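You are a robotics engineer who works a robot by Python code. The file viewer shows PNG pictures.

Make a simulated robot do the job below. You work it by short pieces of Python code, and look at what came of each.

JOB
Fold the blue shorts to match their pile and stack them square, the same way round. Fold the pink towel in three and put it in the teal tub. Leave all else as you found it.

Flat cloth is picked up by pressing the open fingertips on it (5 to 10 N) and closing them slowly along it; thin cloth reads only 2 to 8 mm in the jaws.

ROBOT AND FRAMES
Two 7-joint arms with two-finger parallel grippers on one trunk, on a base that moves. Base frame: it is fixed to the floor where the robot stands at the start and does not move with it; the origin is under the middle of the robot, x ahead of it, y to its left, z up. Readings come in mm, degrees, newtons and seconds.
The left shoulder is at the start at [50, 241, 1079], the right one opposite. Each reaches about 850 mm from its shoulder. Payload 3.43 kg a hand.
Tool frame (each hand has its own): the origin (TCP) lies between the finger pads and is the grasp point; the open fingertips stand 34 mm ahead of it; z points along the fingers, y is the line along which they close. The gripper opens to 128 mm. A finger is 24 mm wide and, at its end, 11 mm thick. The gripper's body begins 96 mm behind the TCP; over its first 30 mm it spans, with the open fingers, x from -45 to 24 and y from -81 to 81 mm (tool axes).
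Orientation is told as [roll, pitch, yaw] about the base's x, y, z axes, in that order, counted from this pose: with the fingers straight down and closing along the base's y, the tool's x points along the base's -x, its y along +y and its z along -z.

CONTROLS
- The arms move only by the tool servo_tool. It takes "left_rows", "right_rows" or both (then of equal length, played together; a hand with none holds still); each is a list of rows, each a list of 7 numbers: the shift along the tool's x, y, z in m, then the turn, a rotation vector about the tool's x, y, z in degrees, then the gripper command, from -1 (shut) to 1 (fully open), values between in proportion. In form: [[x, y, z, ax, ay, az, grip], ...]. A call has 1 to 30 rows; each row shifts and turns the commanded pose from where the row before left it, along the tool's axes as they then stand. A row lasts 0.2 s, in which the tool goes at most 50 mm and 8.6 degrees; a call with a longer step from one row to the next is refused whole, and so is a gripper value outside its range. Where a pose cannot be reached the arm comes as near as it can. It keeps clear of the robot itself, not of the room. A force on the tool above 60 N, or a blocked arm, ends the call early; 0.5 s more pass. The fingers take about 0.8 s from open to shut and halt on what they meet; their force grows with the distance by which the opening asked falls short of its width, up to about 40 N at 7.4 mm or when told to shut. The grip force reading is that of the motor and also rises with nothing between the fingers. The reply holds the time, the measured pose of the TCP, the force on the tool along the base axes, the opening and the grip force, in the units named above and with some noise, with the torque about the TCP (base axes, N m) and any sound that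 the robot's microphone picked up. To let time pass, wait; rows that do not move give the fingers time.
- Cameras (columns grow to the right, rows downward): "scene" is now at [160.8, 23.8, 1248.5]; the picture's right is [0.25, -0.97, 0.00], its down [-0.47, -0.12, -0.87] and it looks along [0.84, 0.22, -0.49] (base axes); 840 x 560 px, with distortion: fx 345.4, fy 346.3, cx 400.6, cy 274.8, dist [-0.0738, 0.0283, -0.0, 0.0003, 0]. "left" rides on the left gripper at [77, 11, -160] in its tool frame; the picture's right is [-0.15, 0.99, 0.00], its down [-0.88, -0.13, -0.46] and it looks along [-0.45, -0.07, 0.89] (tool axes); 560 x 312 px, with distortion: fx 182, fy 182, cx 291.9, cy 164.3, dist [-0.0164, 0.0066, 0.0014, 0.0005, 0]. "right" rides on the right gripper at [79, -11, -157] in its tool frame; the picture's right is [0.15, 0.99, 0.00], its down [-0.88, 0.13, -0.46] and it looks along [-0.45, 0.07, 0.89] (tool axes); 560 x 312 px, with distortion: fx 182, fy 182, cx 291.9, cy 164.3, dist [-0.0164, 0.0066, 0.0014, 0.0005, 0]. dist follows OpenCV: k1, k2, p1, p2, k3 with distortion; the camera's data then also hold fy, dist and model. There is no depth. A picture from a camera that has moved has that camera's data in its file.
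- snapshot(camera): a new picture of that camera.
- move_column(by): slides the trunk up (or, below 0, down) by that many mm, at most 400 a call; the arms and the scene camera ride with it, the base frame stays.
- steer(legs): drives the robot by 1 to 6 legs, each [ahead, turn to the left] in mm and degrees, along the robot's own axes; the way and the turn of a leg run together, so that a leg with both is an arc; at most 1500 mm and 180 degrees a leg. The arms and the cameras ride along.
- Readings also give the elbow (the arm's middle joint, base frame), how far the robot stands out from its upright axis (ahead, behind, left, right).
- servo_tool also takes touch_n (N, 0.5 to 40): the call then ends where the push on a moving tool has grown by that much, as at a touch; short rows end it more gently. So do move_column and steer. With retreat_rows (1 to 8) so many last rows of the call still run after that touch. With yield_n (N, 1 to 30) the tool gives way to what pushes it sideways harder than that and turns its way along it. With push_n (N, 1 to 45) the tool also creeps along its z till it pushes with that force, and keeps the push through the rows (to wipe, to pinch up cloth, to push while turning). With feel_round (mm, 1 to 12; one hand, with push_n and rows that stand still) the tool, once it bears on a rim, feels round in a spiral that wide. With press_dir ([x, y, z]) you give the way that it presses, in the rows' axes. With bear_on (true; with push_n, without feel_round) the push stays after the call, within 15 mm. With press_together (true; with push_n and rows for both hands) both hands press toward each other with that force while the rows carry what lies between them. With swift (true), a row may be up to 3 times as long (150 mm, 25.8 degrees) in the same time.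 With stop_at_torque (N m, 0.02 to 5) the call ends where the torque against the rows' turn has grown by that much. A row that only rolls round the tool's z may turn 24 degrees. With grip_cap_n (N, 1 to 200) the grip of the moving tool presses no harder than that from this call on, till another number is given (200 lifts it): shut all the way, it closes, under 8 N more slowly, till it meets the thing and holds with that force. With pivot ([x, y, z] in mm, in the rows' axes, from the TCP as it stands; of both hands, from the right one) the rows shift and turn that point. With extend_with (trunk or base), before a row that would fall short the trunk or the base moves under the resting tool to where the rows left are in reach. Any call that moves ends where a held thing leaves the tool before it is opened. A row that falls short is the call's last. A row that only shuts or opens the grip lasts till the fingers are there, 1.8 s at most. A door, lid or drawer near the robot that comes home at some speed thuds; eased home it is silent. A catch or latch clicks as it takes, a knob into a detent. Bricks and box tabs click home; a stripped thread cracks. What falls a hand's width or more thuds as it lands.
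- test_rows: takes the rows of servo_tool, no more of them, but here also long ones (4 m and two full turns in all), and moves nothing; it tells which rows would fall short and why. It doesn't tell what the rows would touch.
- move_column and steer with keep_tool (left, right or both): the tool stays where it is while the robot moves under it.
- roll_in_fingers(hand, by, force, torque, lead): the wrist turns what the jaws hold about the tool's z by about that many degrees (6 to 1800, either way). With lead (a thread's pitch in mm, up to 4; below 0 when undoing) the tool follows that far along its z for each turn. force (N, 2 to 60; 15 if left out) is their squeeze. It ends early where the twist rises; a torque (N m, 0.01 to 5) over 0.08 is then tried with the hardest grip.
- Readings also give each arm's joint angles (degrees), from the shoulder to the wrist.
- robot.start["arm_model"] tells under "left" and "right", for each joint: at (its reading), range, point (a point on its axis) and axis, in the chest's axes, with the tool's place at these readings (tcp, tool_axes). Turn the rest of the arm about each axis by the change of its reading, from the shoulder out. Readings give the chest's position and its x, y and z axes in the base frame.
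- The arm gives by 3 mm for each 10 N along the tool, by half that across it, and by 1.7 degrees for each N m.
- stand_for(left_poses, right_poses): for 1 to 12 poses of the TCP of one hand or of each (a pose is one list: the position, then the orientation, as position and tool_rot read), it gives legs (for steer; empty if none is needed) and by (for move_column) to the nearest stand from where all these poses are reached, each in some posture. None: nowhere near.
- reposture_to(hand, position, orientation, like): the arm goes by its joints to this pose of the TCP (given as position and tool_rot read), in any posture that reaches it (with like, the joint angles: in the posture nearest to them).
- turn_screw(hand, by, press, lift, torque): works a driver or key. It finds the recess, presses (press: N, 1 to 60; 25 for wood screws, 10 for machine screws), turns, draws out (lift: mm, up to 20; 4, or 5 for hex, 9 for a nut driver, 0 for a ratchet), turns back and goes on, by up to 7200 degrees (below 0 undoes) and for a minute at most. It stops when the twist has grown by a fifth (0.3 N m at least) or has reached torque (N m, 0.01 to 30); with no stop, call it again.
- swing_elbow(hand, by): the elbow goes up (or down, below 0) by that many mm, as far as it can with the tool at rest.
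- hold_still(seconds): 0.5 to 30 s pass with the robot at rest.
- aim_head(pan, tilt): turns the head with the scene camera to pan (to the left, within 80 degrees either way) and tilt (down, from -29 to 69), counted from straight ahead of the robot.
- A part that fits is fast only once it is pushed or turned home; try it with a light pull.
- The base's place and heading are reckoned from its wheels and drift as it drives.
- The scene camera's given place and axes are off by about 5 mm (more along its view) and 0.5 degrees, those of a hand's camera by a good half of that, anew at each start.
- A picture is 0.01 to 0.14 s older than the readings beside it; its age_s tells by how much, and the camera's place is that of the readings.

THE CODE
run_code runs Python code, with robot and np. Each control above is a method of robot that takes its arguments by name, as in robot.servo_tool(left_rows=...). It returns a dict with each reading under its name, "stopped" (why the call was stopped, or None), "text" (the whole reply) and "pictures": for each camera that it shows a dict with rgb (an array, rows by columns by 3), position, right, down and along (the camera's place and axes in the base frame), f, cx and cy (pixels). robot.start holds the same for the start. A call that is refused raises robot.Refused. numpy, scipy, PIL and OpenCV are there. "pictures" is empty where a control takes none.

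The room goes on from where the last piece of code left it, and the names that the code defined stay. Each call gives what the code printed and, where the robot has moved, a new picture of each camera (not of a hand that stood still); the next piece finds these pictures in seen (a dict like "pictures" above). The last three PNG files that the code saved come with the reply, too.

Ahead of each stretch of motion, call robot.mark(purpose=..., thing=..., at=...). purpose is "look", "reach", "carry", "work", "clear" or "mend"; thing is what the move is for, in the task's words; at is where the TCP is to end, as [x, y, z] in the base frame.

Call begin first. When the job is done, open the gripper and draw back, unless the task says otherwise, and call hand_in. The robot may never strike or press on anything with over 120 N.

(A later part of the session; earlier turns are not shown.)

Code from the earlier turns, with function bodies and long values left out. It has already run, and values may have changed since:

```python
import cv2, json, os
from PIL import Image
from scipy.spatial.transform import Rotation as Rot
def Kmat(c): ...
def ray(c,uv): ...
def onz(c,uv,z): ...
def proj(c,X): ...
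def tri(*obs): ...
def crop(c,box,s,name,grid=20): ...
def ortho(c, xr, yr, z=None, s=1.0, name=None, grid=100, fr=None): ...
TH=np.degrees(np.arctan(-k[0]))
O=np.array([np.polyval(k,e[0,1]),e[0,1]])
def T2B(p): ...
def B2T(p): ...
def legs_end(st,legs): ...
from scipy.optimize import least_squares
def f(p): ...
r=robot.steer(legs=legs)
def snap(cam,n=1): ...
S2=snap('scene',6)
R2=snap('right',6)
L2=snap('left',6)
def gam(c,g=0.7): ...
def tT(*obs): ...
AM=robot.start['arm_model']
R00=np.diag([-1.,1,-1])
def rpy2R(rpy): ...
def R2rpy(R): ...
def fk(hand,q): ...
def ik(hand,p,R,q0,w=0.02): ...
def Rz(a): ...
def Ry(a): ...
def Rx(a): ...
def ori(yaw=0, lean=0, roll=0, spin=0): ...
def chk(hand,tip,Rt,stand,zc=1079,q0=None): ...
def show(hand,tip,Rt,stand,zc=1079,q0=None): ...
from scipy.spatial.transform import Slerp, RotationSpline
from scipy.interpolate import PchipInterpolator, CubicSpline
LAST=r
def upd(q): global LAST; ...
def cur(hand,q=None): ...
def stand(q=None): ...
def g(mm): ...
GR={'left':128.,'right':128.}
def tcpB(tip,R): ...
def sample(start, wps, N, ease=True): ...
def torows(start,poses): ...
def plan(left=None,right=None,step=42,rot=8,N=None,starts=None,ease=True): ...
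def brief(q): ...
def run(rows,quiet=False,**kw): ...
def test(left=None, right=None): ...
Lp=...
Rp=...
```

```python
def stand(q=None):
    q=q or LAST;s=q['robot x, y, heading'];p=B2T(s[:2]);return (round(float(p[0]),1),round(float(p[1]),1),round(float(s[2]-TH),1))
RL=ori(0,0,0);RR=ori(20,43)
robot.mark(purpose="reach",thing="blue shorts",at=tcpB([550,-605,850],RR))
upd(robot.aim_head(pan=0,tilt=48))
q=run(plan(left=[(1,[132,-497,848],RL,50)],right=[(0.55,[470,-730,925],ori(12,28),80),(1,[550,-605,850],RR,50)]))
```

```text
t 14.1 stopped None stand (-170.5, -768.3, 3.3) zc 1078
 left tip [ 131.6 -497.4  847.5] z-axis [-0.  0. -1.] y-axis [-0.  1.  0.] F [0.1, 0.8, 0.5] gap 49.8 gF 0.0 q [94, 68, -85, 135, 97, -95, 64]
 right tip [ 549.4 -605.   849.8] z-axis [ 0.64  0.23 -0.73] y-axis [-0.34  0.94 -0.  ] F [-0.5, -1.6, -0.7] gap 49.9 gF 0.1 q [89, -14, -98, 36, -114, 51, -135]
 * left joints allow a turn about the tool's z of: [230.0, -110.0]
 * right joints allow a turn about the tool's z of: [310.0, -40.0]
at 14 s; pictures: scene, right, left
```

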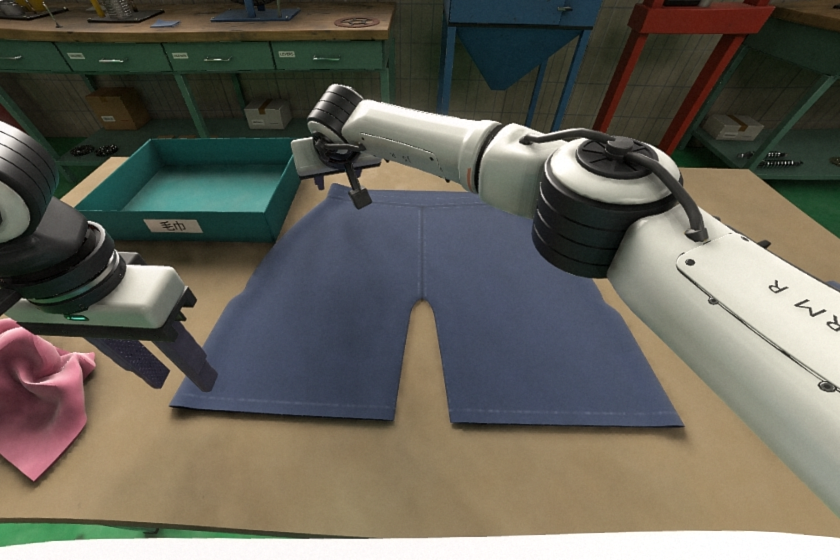

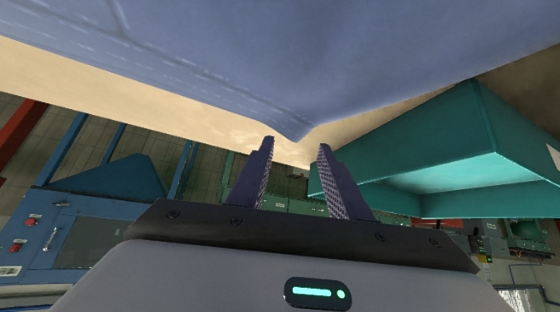

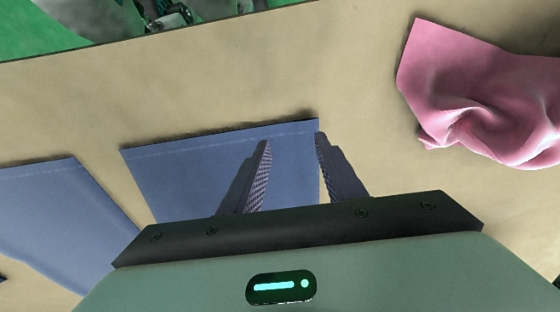

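```python
def overlay(c,polys,box,s,name,g_=0.8):
    x0,y0,x1,y1=box
    crop(gam(c,g_),box,s,name)
    a=np.array(Image.open(name)).copy()
    for i,pl in enumerate(polys):
        uv=proj(c,T2B(np.array(pl,float)));uv=((uv-[x0,y0]+.5)*s).round().astype(np.int32)
        if len(uv)==1: cv2.circle(a,tuple(int(t) for t in uv[0]),5,(255,0,0),2)
        else: cv2.polylines(a,[uv],True,(255,255,0),1)
    Image.fromarray(a).save(name)
def feet(tip,R,gap):
    tip=np.array(tip,float);o=[]
    for sg in (1,-1):
        o.append([tip+R[:,0]*a+R[:,1]*sg*(gap/2+b) for a,b in ((-12,0),(12,0),(12,11),(-12,11))])
    return o
S3=snap('scene',4);L3=snap('left',4);R3=snap('right',4)
overlay(L3,feet([132,-497,805],RL,50)+feet(*cur('left'),50),(220,90,380,200),8,'a.png')
overlay(R3,feet([550,-605,813],RR,50)+feet(*cur('right'),50),(220,70,380,180),8,'b.png')
ortho(S3,(-50,720),(-1250,-250),z=806,fr=(O,TH),name='c.png',s=1.4)
print(tT((L3,(318,117.5)),(L2,(333,58))),tT((L3,(119.5,150)),(L2,(167.5,75.5))))
print(tT((R3,(296,141)),(S2,(201,322))))
```

```text
(array([ 110., -461.,  810.]), [0.3, 0.3]) (array([ 112., -733.,  813.]), [1.8, 1.8])
(array([ 572., -593.,  828.]), [3.8, 3.8])
at 14 s; pictures: a.png, b.png, c.png
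```

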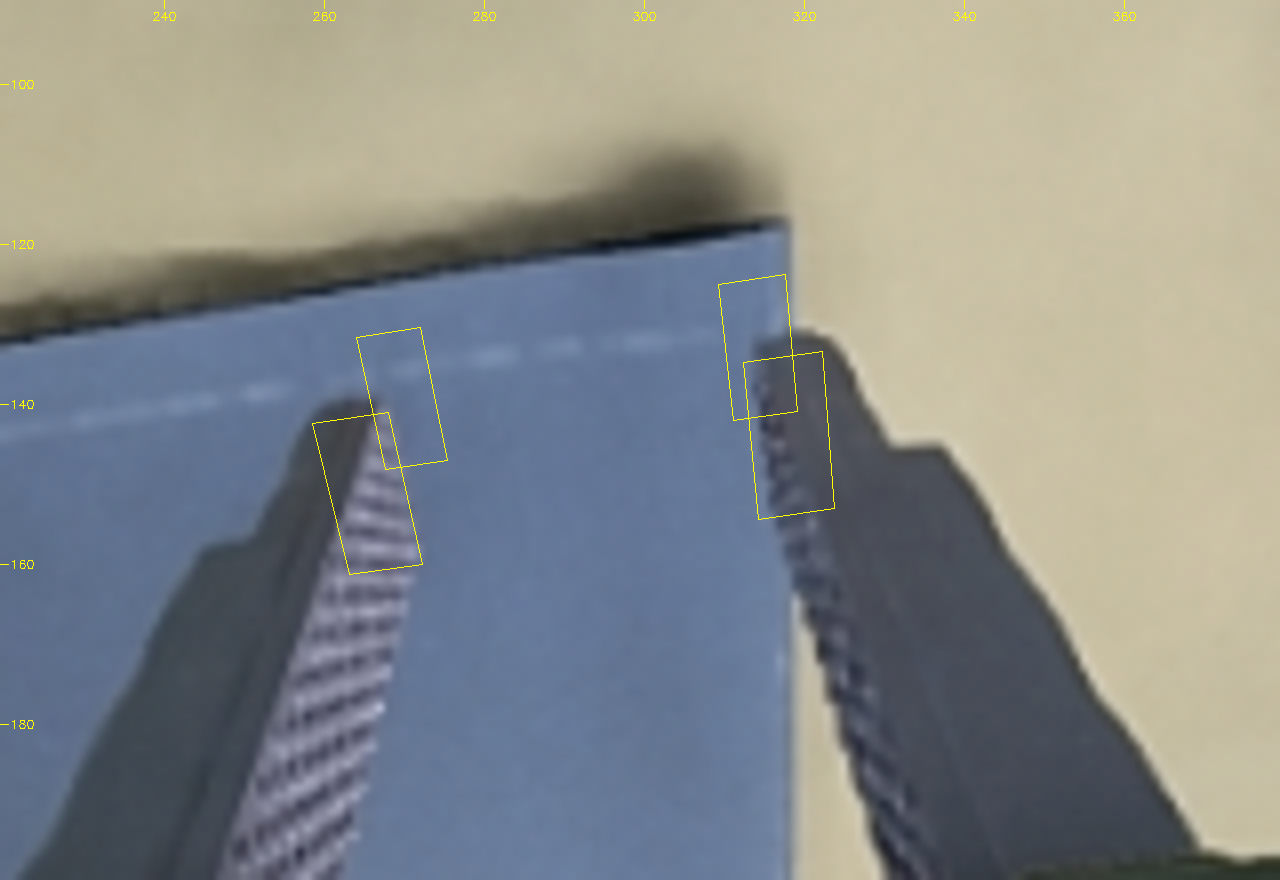

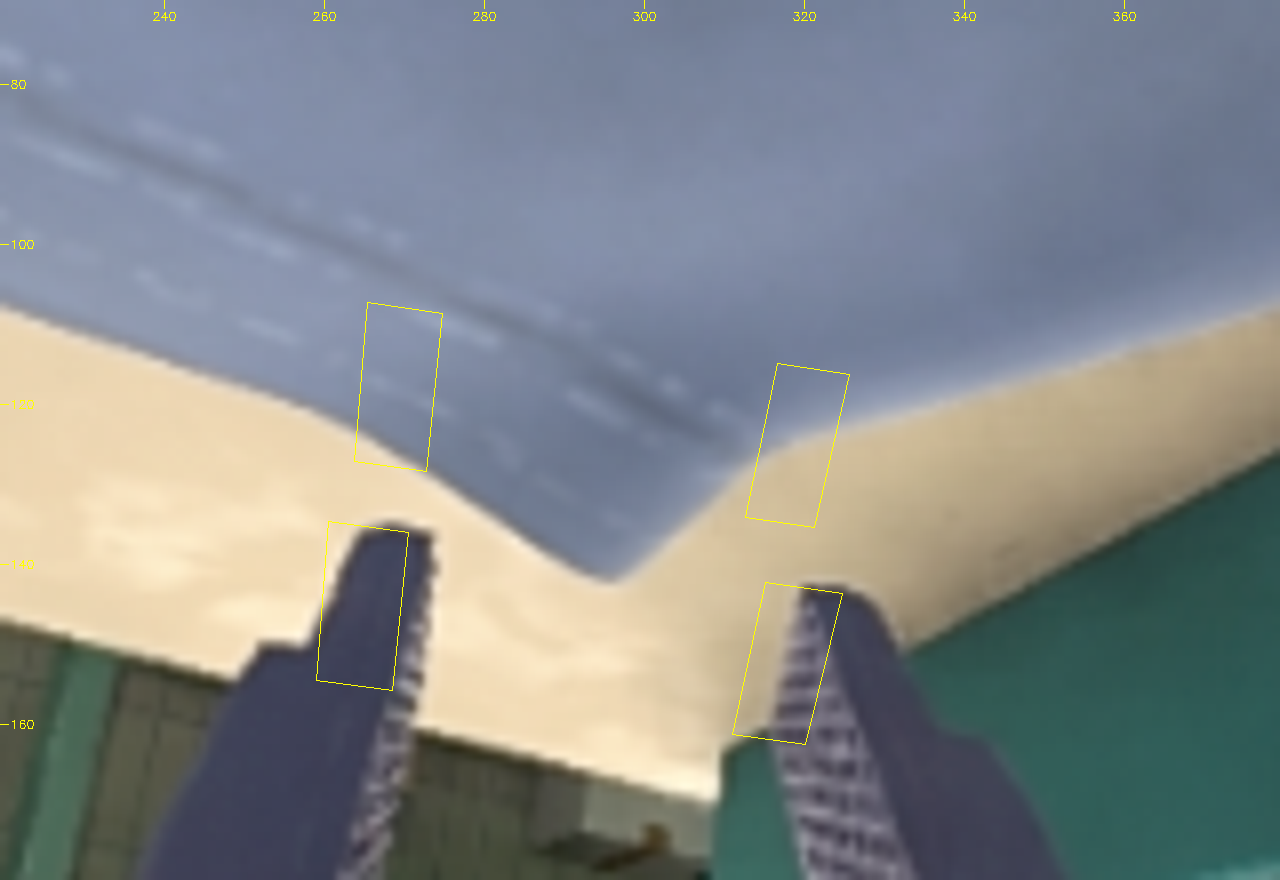

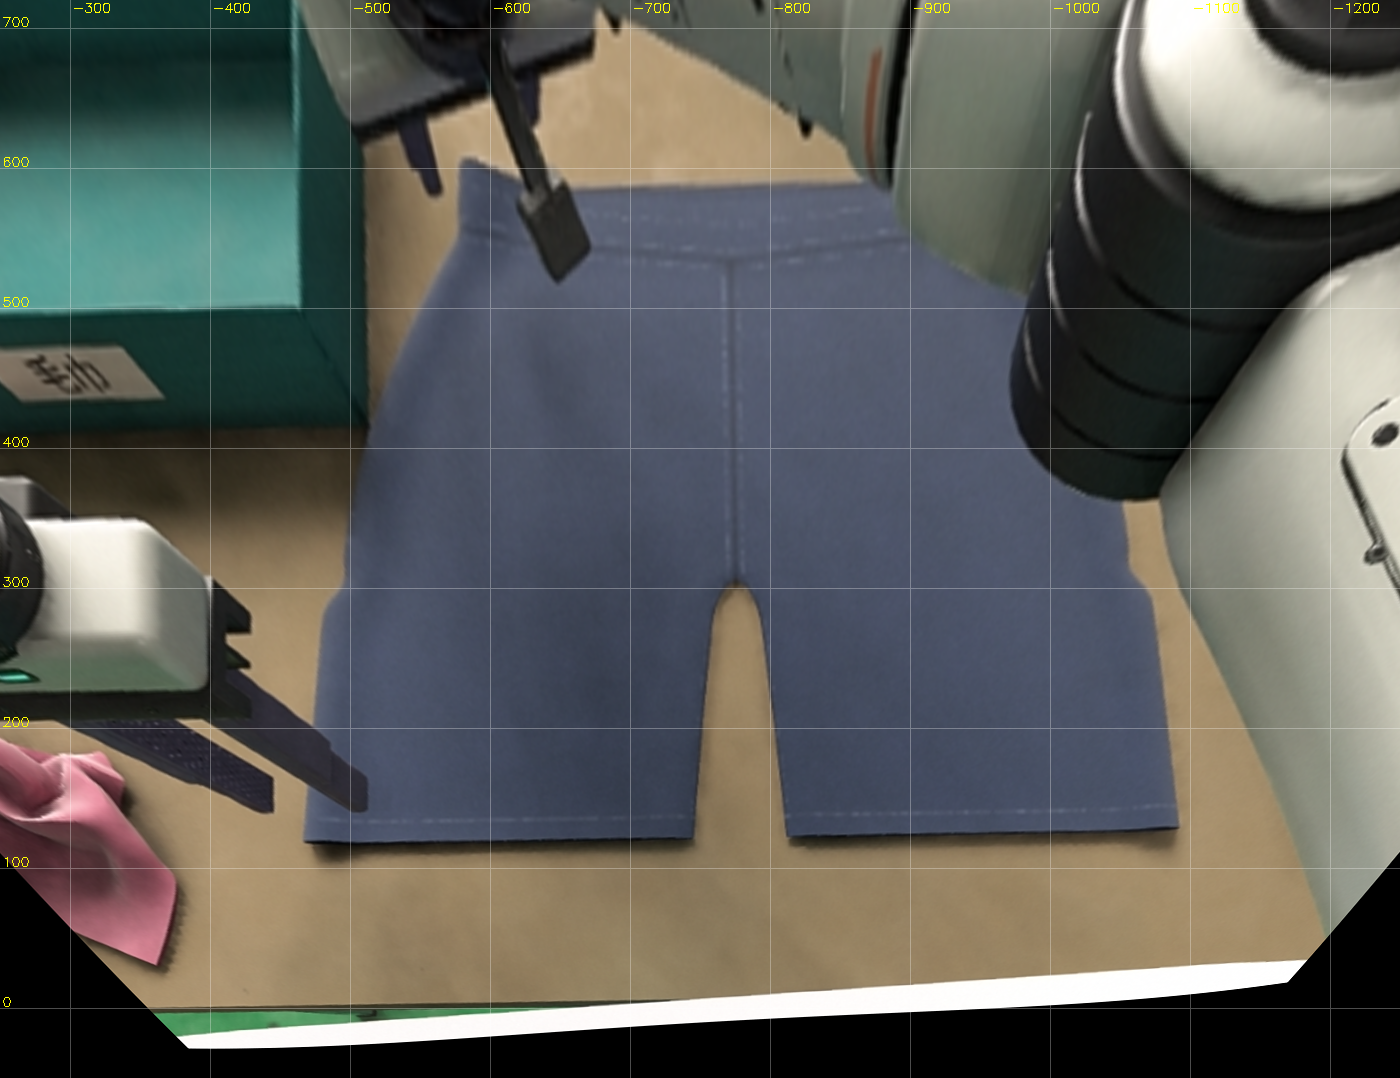

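```python
robot.mark(purpose="reach",thing="blue shorts",at=tcpB([132,-497,803],RL))
q=run(plan(left=[(1,[132,-498,785],RL,50)],right=[(1,[549,-615,828],RR,50)],N=12,ease=False),touch_n=6)
```

```text
t 16.8 stopped stopped in row 11 (left hand): the force on the tool changed by as much as was asked; the commanded pose now lies on the row's line, as far along as the tool got stand (-170.5, -768.3, 3.3) zc 1078
 left tip [ 132.  -498.2  802.9] z-axis [ 0.   -0.01 -1.  ] y-axis [-0.    1.   -0.01] F [-0.9, -0.6, 1.2] gap 49.8 gF 0.1 q [87, 69, -88, 135, 89, -90, 63]
 right tip [ 549.2 -612.5  833.7] z-axis [ 0.64  0.23 -0.73] y-axis [-0.34  0.94 -0.  ] F [2.0, 0.3, 2.1] gap 49.9 gF 0.1 q [88, -12, -99, 39, -115, 50, -133]
 * left joints allow a turn about the tool's z of: [230.0, -100.0]
 * right joints allow a turn about the tool's z of: [320.0, -40.0]
 * stopped in row 11 (left hand): the force on the tool changed by as much as was asked; the commanded pose now lies on the row's line, as far along as the tool got
at 17 s; pictures: scene, right, left
```

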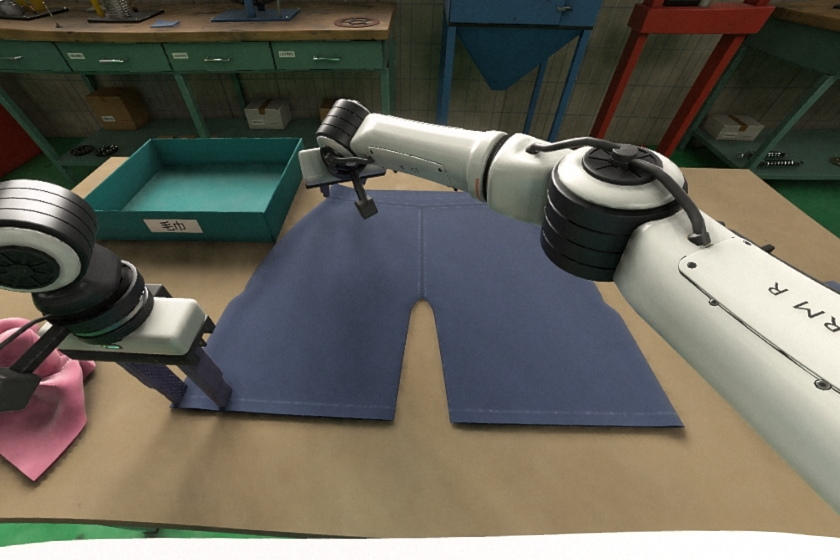

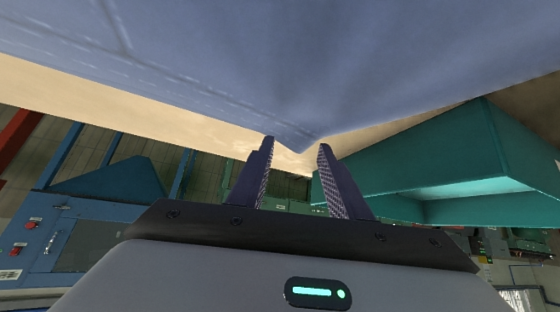

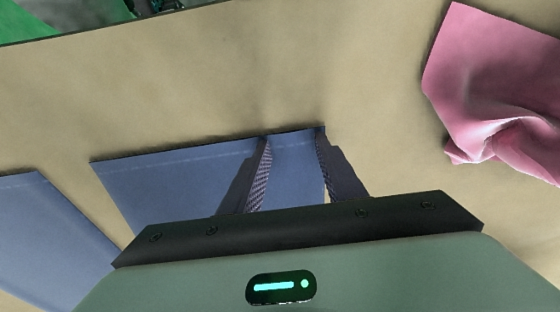

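```python
def pinch_rows(gap0,shift=0.,n=8,pre=2):
    rows=[[0,0,0,0,0,0,g(gap0)]]*pre
    for i in range(1,n+1): rows=rows+[[0,shift/n/1000,0,0,0,0,g(gap0*(1-i/n))]]
    return rows+[[0,0,0,0,0,0,-1]]
robot.mark(purpose="work",thing="blue shorts",at=tcpB([132,-518,803],RL))
q=run({'left_rows':pinch_rows(50,-20)},push_n=8)
L=snap('left',3);crop(gam(L),(220,90,380,200),8,'a.png')
```

```text
t 19.2 stopped None stand (-170.5, -768.3, 3.3) zc 1078
 left tip [ 132.4 -517.1  802.5] z-axis [ 0.  0. -1.] y-axis [0. 1. 0.] F [-0.9, 1.8, 7.1] gap 9.4 gF 38.5 q [87, 65, -88, 136, 88, -90, 68]
 right tip [ 549.1 -612.4  833.9] z-axis [ 0.64  0.23 -0.73] y-axis [-0.34  0.94 -0.  ] F [2.5, 0.2, 0.9] gap 49.9 gF 0.2 q [88, -12, -99, 39, -115, 50, -133]
 * left joints allow a turn about the tool's z of: [240.0, -100.0]
at 19 s; pictures: scene, left, a.png
```

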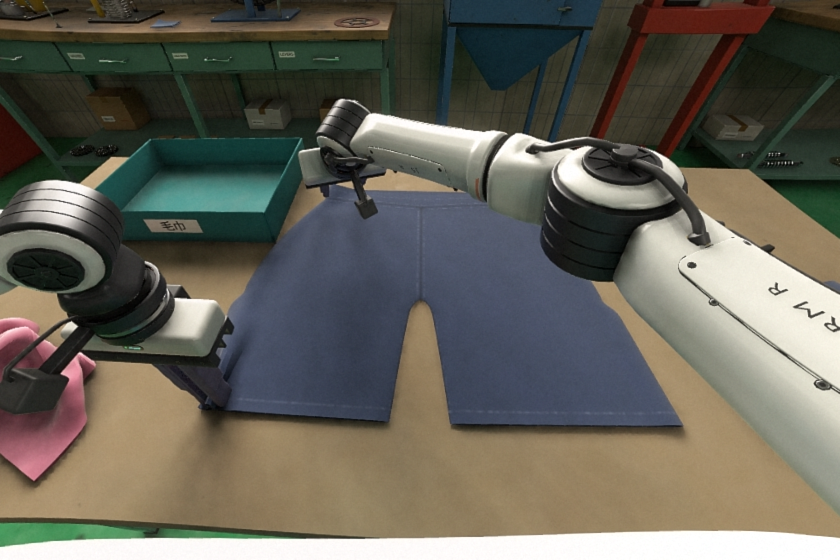

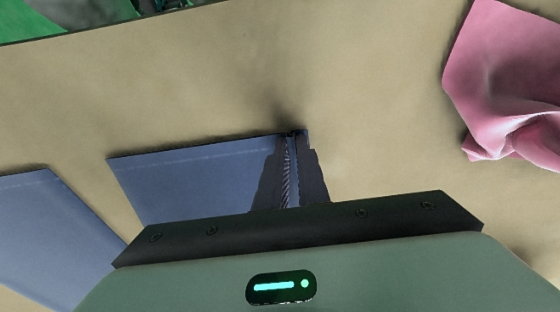

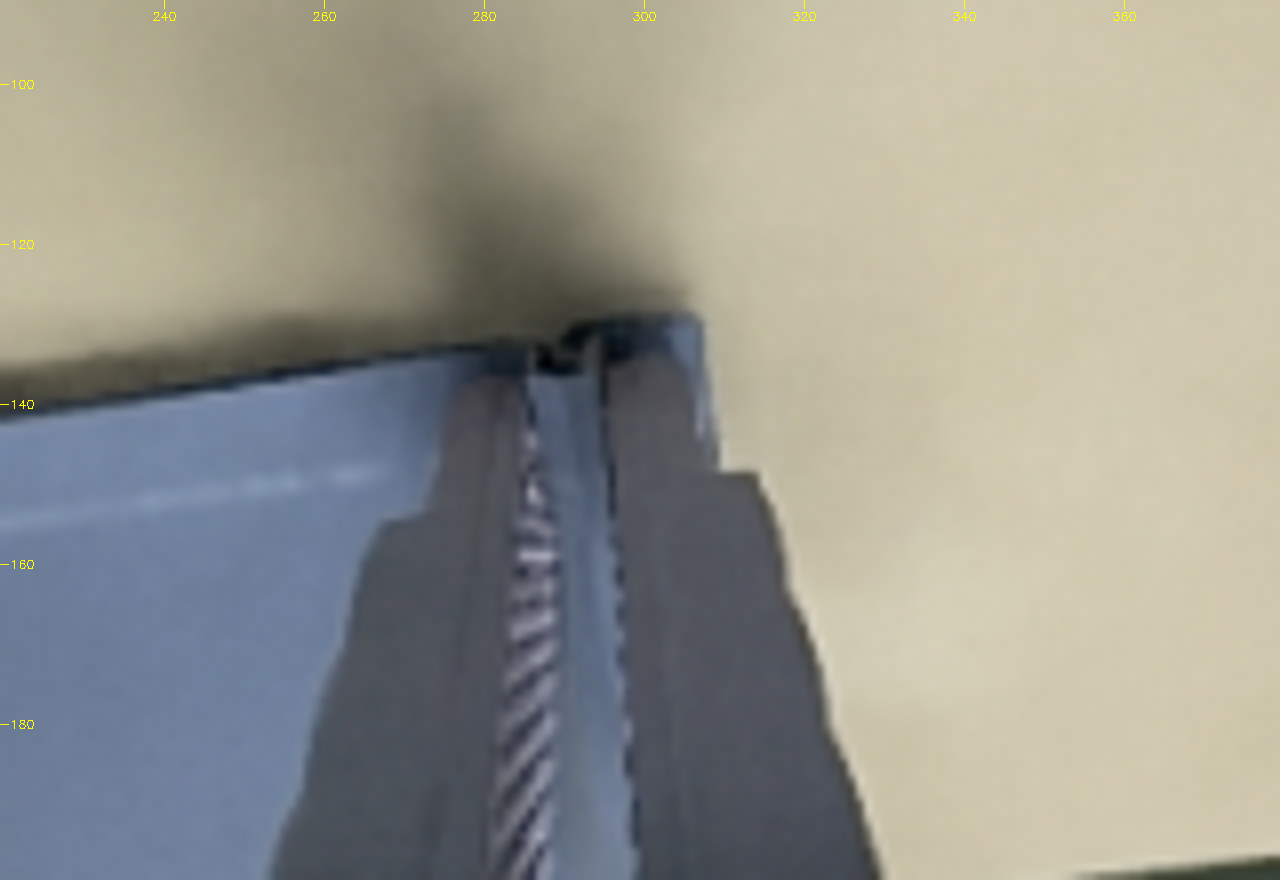

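```python
def down_dir(hand):
    R=cur(hand)[1];return [float(x) for x in R.T@np.array([0,0,-1.])]
robot.mark(purpose="reach",thing="blue shorts",at=tcpB([549,-615,811],RR))
q=run(plan(right=[(1,[549,-616,800],RR,50)],N=8,ease=False),touch_n=6)
if cur('right')[0][2]<816:
    robot.mark(purpose="work",thing="blue shorts",at=tcpB([555,-632,811],RR))
    q=run({'right_rows':pinch_rows(50,-17)},push_n=8,press_dir=down_dir('right'))
R=snap('right',3);crop(gam(R),(220,70,380,180),8,'a.png')
```

```text
t 21.4 stopped stopped in row 8 (right hand): the force on the tool changed by as much as was asked; the commanded pose now lies on the row's line, as far along as the tool got stand (-170.5, -768.3, 3.3) zc 1078
 left tip [ 133.  -517.4  803.2] z-axis [-0. -0. -1.] y-axis [ 0.  1. -0.] F [-0.7, -0.5, 0.6] gap 8.8 gF 36.0 q [87, 64, -88, 135, 89, -90, 68]
 right tip [ 549.6 -614.8  810.9] z-axis [ 0.65  0.23 -0.73] y-axis [-0.34  0.94 -0.01] F [-1.6, -1.8, 2.8] gap 49.9 gF 0.2 q [86, -12, -100, 39, -117, 48, -131]
 * right joints allow a turn about the tool's z of: [320.0, -40.0]
 * stopped in row 8 (right hand): the force on the tool changed by as much as was asked; the commanded pose now lies on the row's line, as far along as the tool got
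t 23.8 stopped None stand (-170.5, -768.3, 3.3) zc 1078
 left tip [ 132.7 -517.5  803.2] z-axis [ 0. -0. -1.] y-axis [-0.  1. -0.] F [1.3, -0.1, 0.7] gap 8.8 gF 36.3 q [87, 65, -88, 136, 89, -90, 68]
 right tip [ 553.2 -626.8  810.7] z-axis [ 0.64  0.24 -0.73] y-axis [-0.35  0.94  0.01] F [-4.5, 0.3, 8.4] gap 6.3 gF 6.1 q [86, -10, -100, 41, -116, 47, -132]
 * right joints allow a turn about the tool's z of: [320.0, -40.0]
at 24 s; pictures: scene, right, a.png
```

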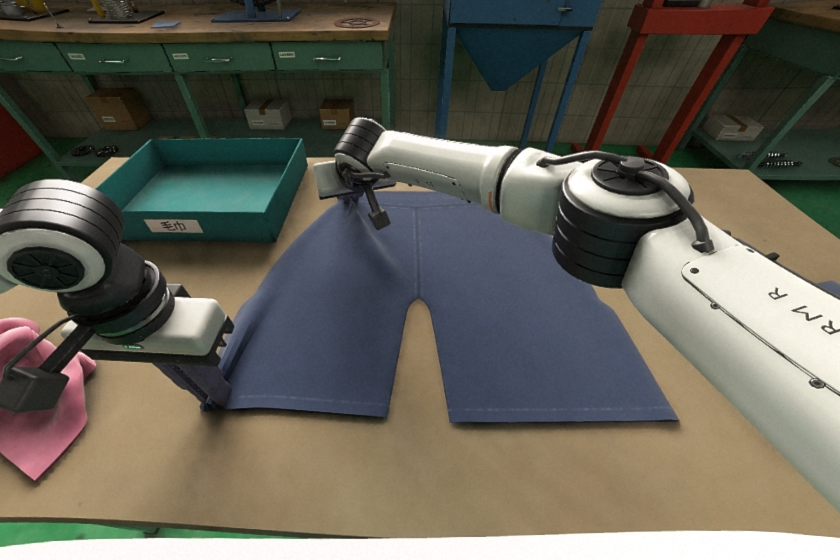

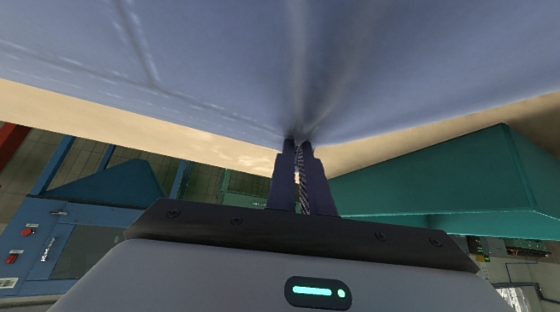

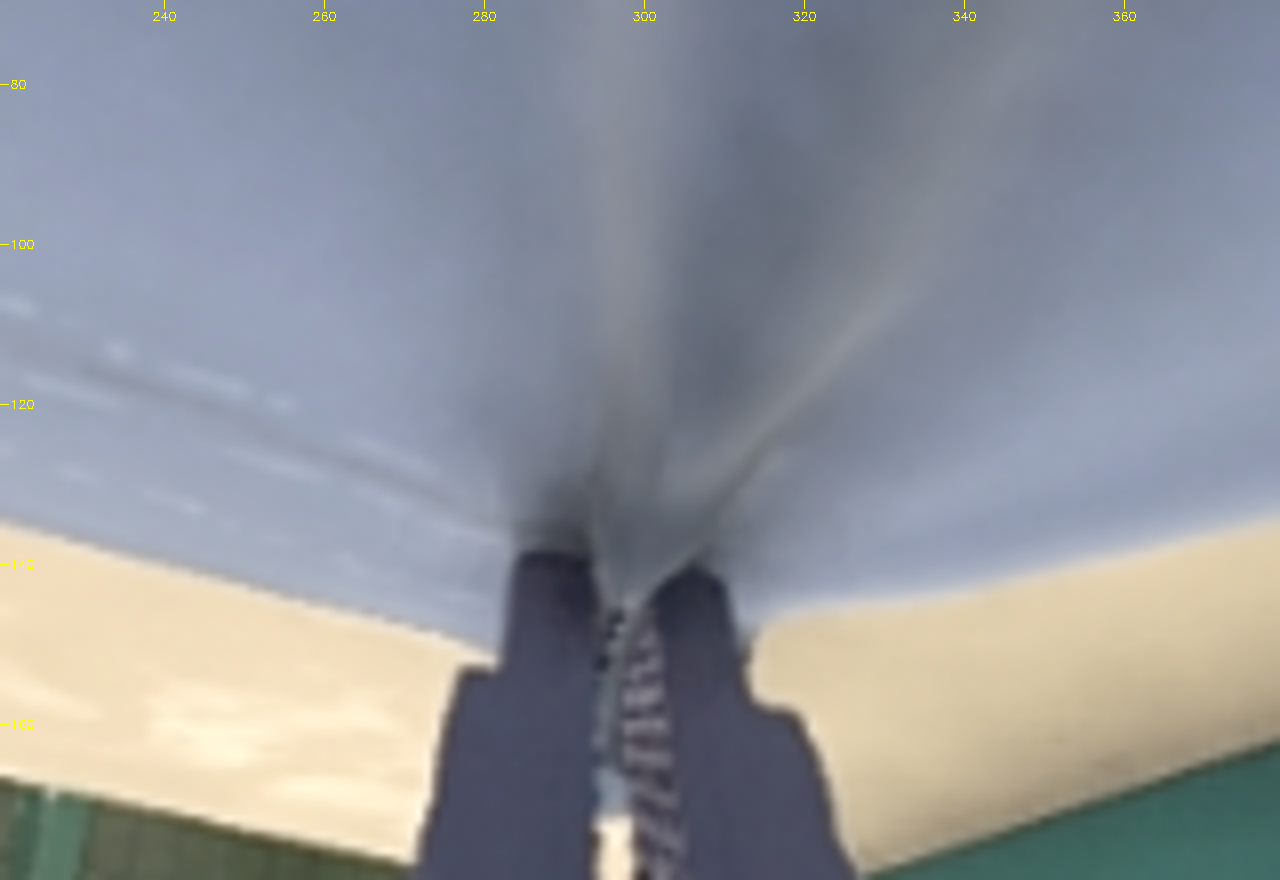

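```python
s=robot.snapshot(camera='scene');print(s['text'])
S4=snap('scene',3)
ortho(S4,(-50,720),(-1250,-250),z=806,fr=(O,TH),name='c.png',s=1.4)
for nm,uv3,uv4 in (('crotch',(422,300.5),(419,298)),('R hem out',(684,427),(680,422.5)),('R hem in',(450,423),(449,421.5)),('L hem in',(392.5,420),(386.5,417))):
    print(nm,B2T(onz(S3,uv3,806)).round(0),B2T(onz(S4,uv4,806)).round(0))
```

```text
taken
crotch [ 301. -776.  806.] [ 306. -771.  806.]
R hem out [  128. -1091.   806.] [  132. -1089.   806.]
R hem in [ 122. -812.  806.] [ 123. -811.  806.]
L hem in [ 122. -744.  806.] [ 124. -737.  806.]
at 24 s; pictures: c.png
```

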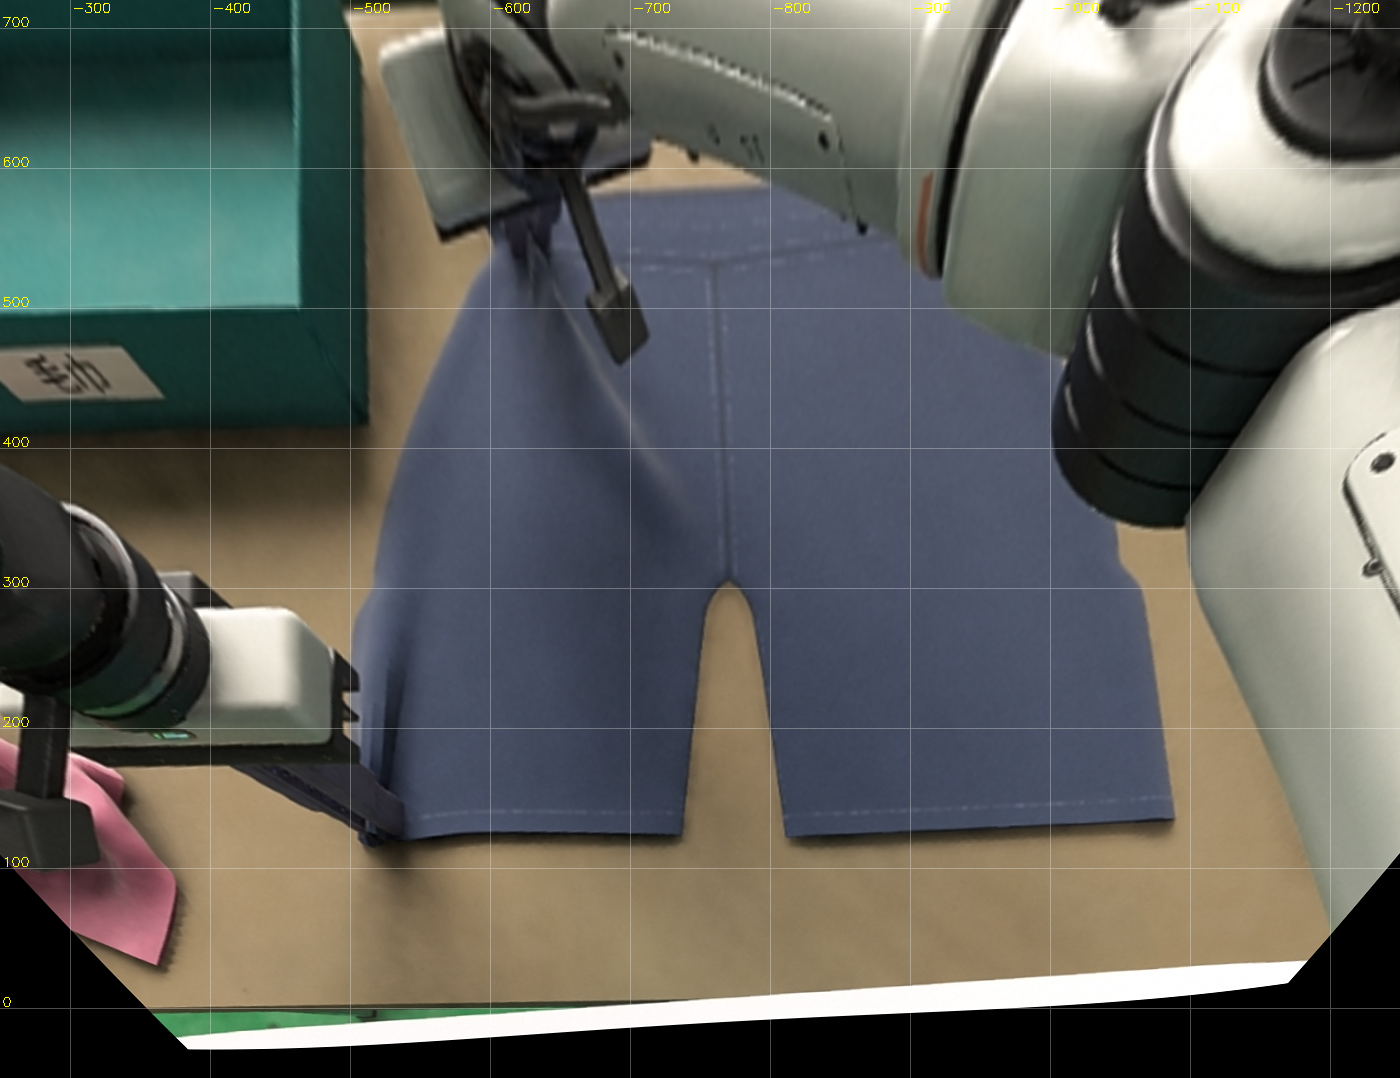

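```python
pl0,_=cur('left');pr0,_=cur('right')
def arcL(th):
    c=np.cos(np.radians(th));s=np.sin(np.radians(th));f=(1-c)/2
    roll=np.interp(th,[0,50,120,180],[0,-28,-28,-20]);lean=np.interp(th,[0,70,120,180],[0,10,10,0])
    return [pl0[0]+(141-pl0[0])*f,pl0[1]+(-1019-pl0[1])*f,pl0[2]+(818-pl0[2])*f+218*s],ori(0,lean,roll)
def arcR(th):
    c=np.cos(np.radians(th));s=np.sin(np.radians(th));f=(1-c)/2
    yaw=np.interp(th,[0,90,180],[20,12,-8]);lean=np.interp(th,[0,90,180],[43,38,36]);roll=np.interp(th,[0,60,150,180],[0,0,25,28])
    return [pr0[0]+(560-pr0[0])*f,pr0[1]+(-892-pr0[1])*f,pr0[2]+(828-pr0[2])*f+110*s],ori(yaw,lean,roll)
ths=np.arange(15,166,15)
test([arcL(t) for t in list(ths)+[180]],[arcR(t) for t in list(ths)+[180]])
rows=plan(left=[(t/165,*arcL(t),0) for t in ths],right=[(t/165,*arcR(t),0) for t in ths],step=40)
print(len(rows['left_rows']),robot.test_rows(**rows)['text'])
```

```text
left hand would fall short: row 12 (row 12: the arm would meet the robot's body; short by 19.0 mm and 1.0 degrees; no clear posture reaches the last pose from here; it does with the tool turned by [-28.0, -11.0, 0.0] degrees about the base axes; with extend_with the robot looks for a place from which the rows are in reach)
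23 every row is in reach
at 24 s; pictures: scene
```

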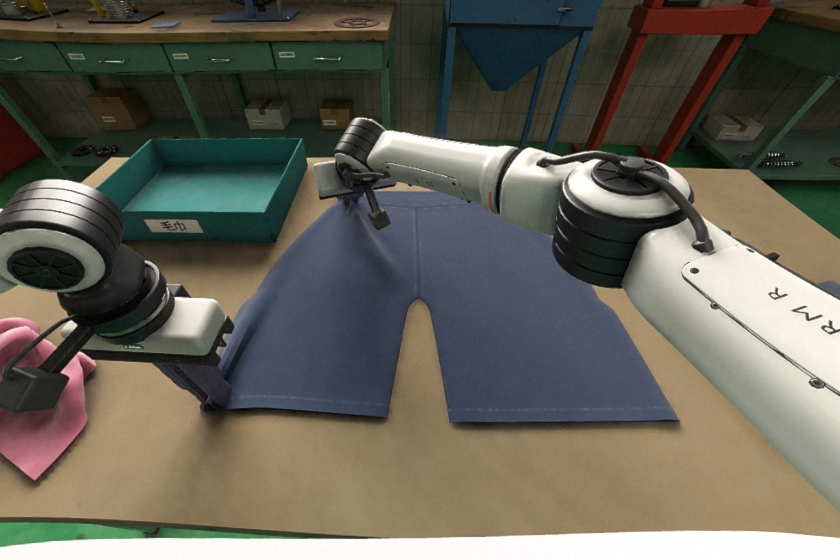

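```python
for yaw,lean,roll in ((0,0,-25),(0,0,-30),(0,-8,-22),(0,-8,-16),(0,8,-25),(-15,0,-22),(15,0,-22)):
    Ls=[arcL(t) for t in ths]+[(arcL(180)[0],ori(yaw,lean,roll))]
    print(yaw,lean,roll,end=': ');test(Ls,[arcR(t) for t in list(ths)+[180]])
```

```text
0 0 -25: every row is in reach
0 0 -30: every row is in reach
0 -8 -22: every row is in reach
0 -8 -16: left hand would fall short: row 12 (row 12: the arm would meet the robot's body; short by 37.0 mm and 8.0 degrees; no clear posture reaches the last pose from here; with extend_with the robot looks for a place from which the rows are in reach)
0 8 -25: every row is in reach
-15 0 -22: every row is in reach
15 0 -22: left hand would fall short: row 12 (row 12: the arm would meet the robot's body; short by 18.0 mm and 4.0 degrees; no clear posture reaches the last pose from here; it does with the tool turned by [-24.0, -18.0, 0.0] degrees about the base axes; with extend_with the robot looks for a place from which the rows are in reach)
at 24 s; pictures: scene
```

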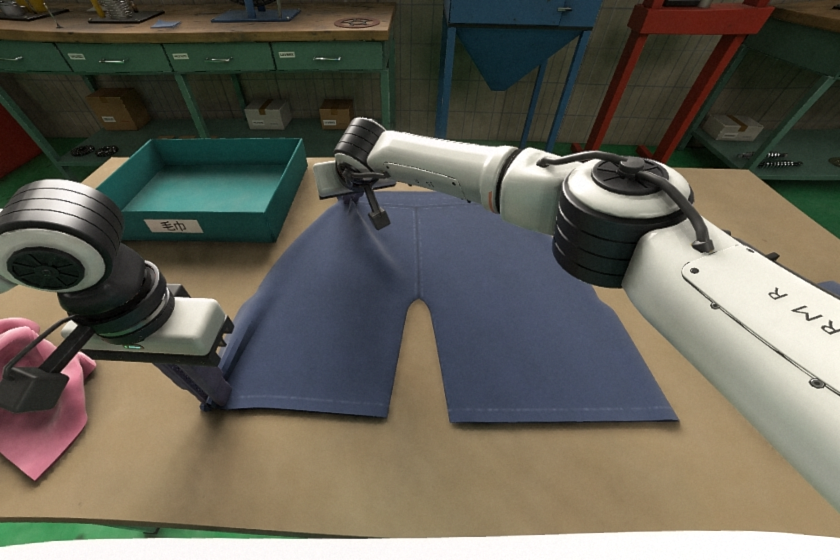

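```python
def arcL(th):
    c=np.cos(np.radians(th));s=np.sin(np.radians(th));f=(1-c)/2
    roll=np.interp(th,[0,50,120,180],[0,-28,-28,-25]);lean=np.interp(th,[0,70,120,180],[0,10,10,0])
    return [pl0[0]+(141-pl0[0])*f,pl0[1]+(-1019-pl0[1])*f,pl0[2]+(818-pl0[2])*f+218*s],ori(0,lean,roll)
rows=plan(left=[(t/165,*arcL(t),0) for t in ths],right=[(t/165,*arcR(t),0) for t in ths],step=36)
t=robot.test_rows(**rows)['text'];print(len(rows['left_rows']),t)
robot.mark(purpose="work",thing="blue shorts",at=tcpB(*arcL(180)))
if 'every row' in t: q=run(rows)
S5=snap('scene',3)
ortho(S5,(-50,720),(-1400,-400),z=810,fr=(O,TH),name='c.png',s=1.4)
```

```text
26 every row is in reach
t 29.5 stopped None stand (-170.5, -768.3, 3.3) zc 1078
 left tip [  141.1 -1010.5   871.9] z-axis [ 0.04 -0.43 -0.9 ] y-axis [ 0.    0.9  -0.43] F [0.5, 1.1, -2.5] gap 8.5 gF 34.8 q [102, -12, -92, 92, 94, -60, 103]
 right tip [ 559.6 -890.9  853.2] z-axis [ 0.62  0.31 -0.72] y-axis [0.08 0.89 0.44] F [-2.0, -1.1, 0.5] gap 4.2 gF 40.5 q [86, 37, -90, 77, -108, 46, -116]
 * left joints allow a turn about the tool's z of: [270.0, -70.0]
 * right joints allow a turn about the tool's z of: [310.0, -60.0]
at 30 s; pictures: scene, right, left, c.png
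```

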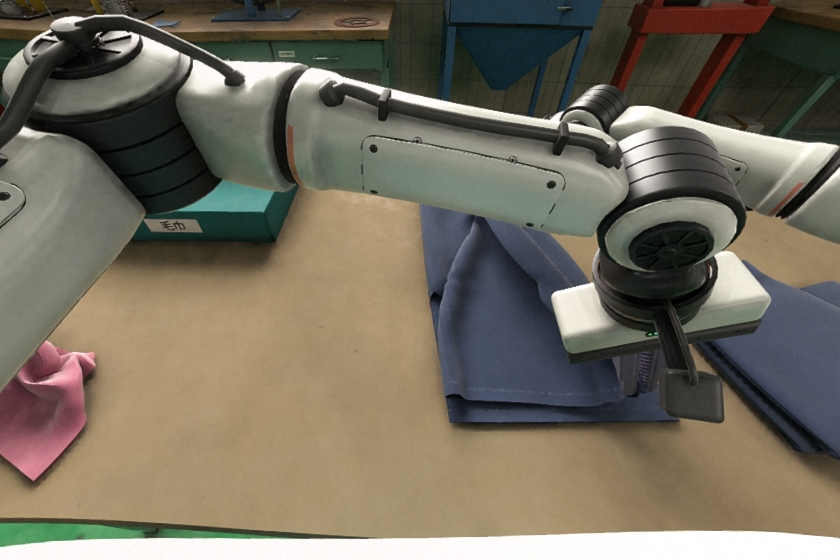

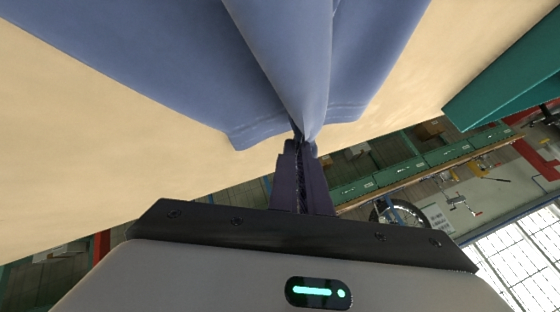

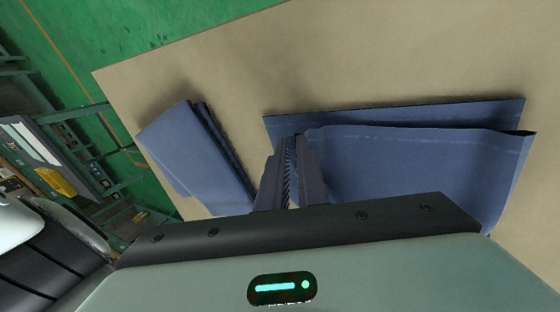

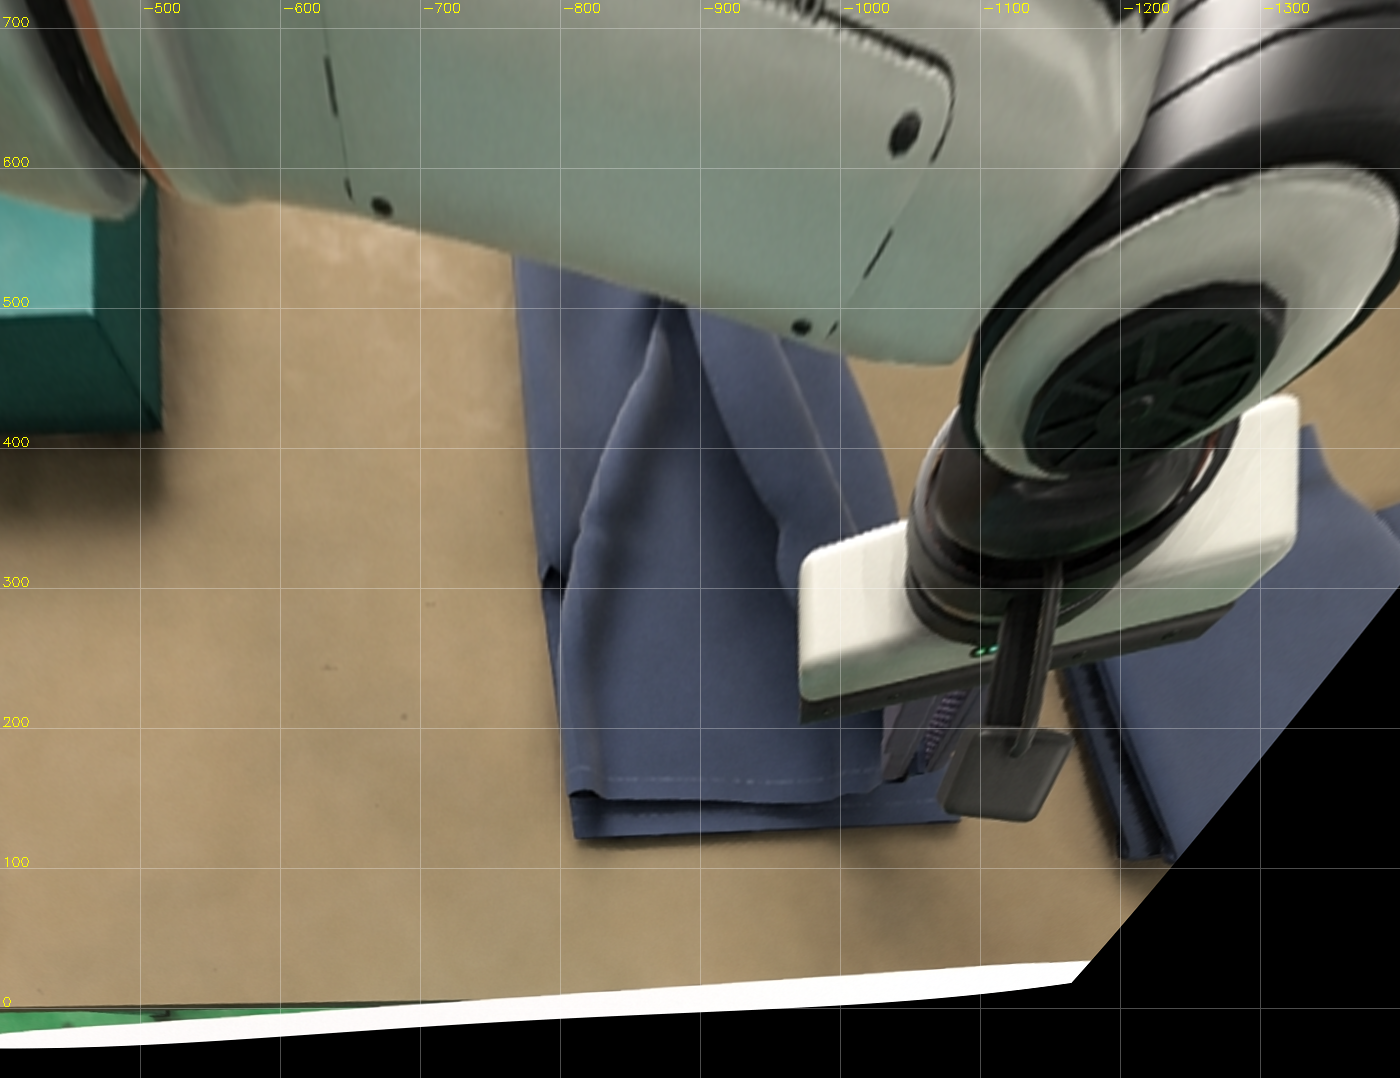

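```python
L5=snap('left',3);R5=snap('right',3)
crop(gam(S5,0.6),(400,180,720,440),5,'a.png');crop(gam(R5),(120,0,460,190),4,'b.png');crop(gam(L5),(230,70,560,250),5,'c.png')
```

```text
at 30 s; pictures: a.png, b.png, c.png
```

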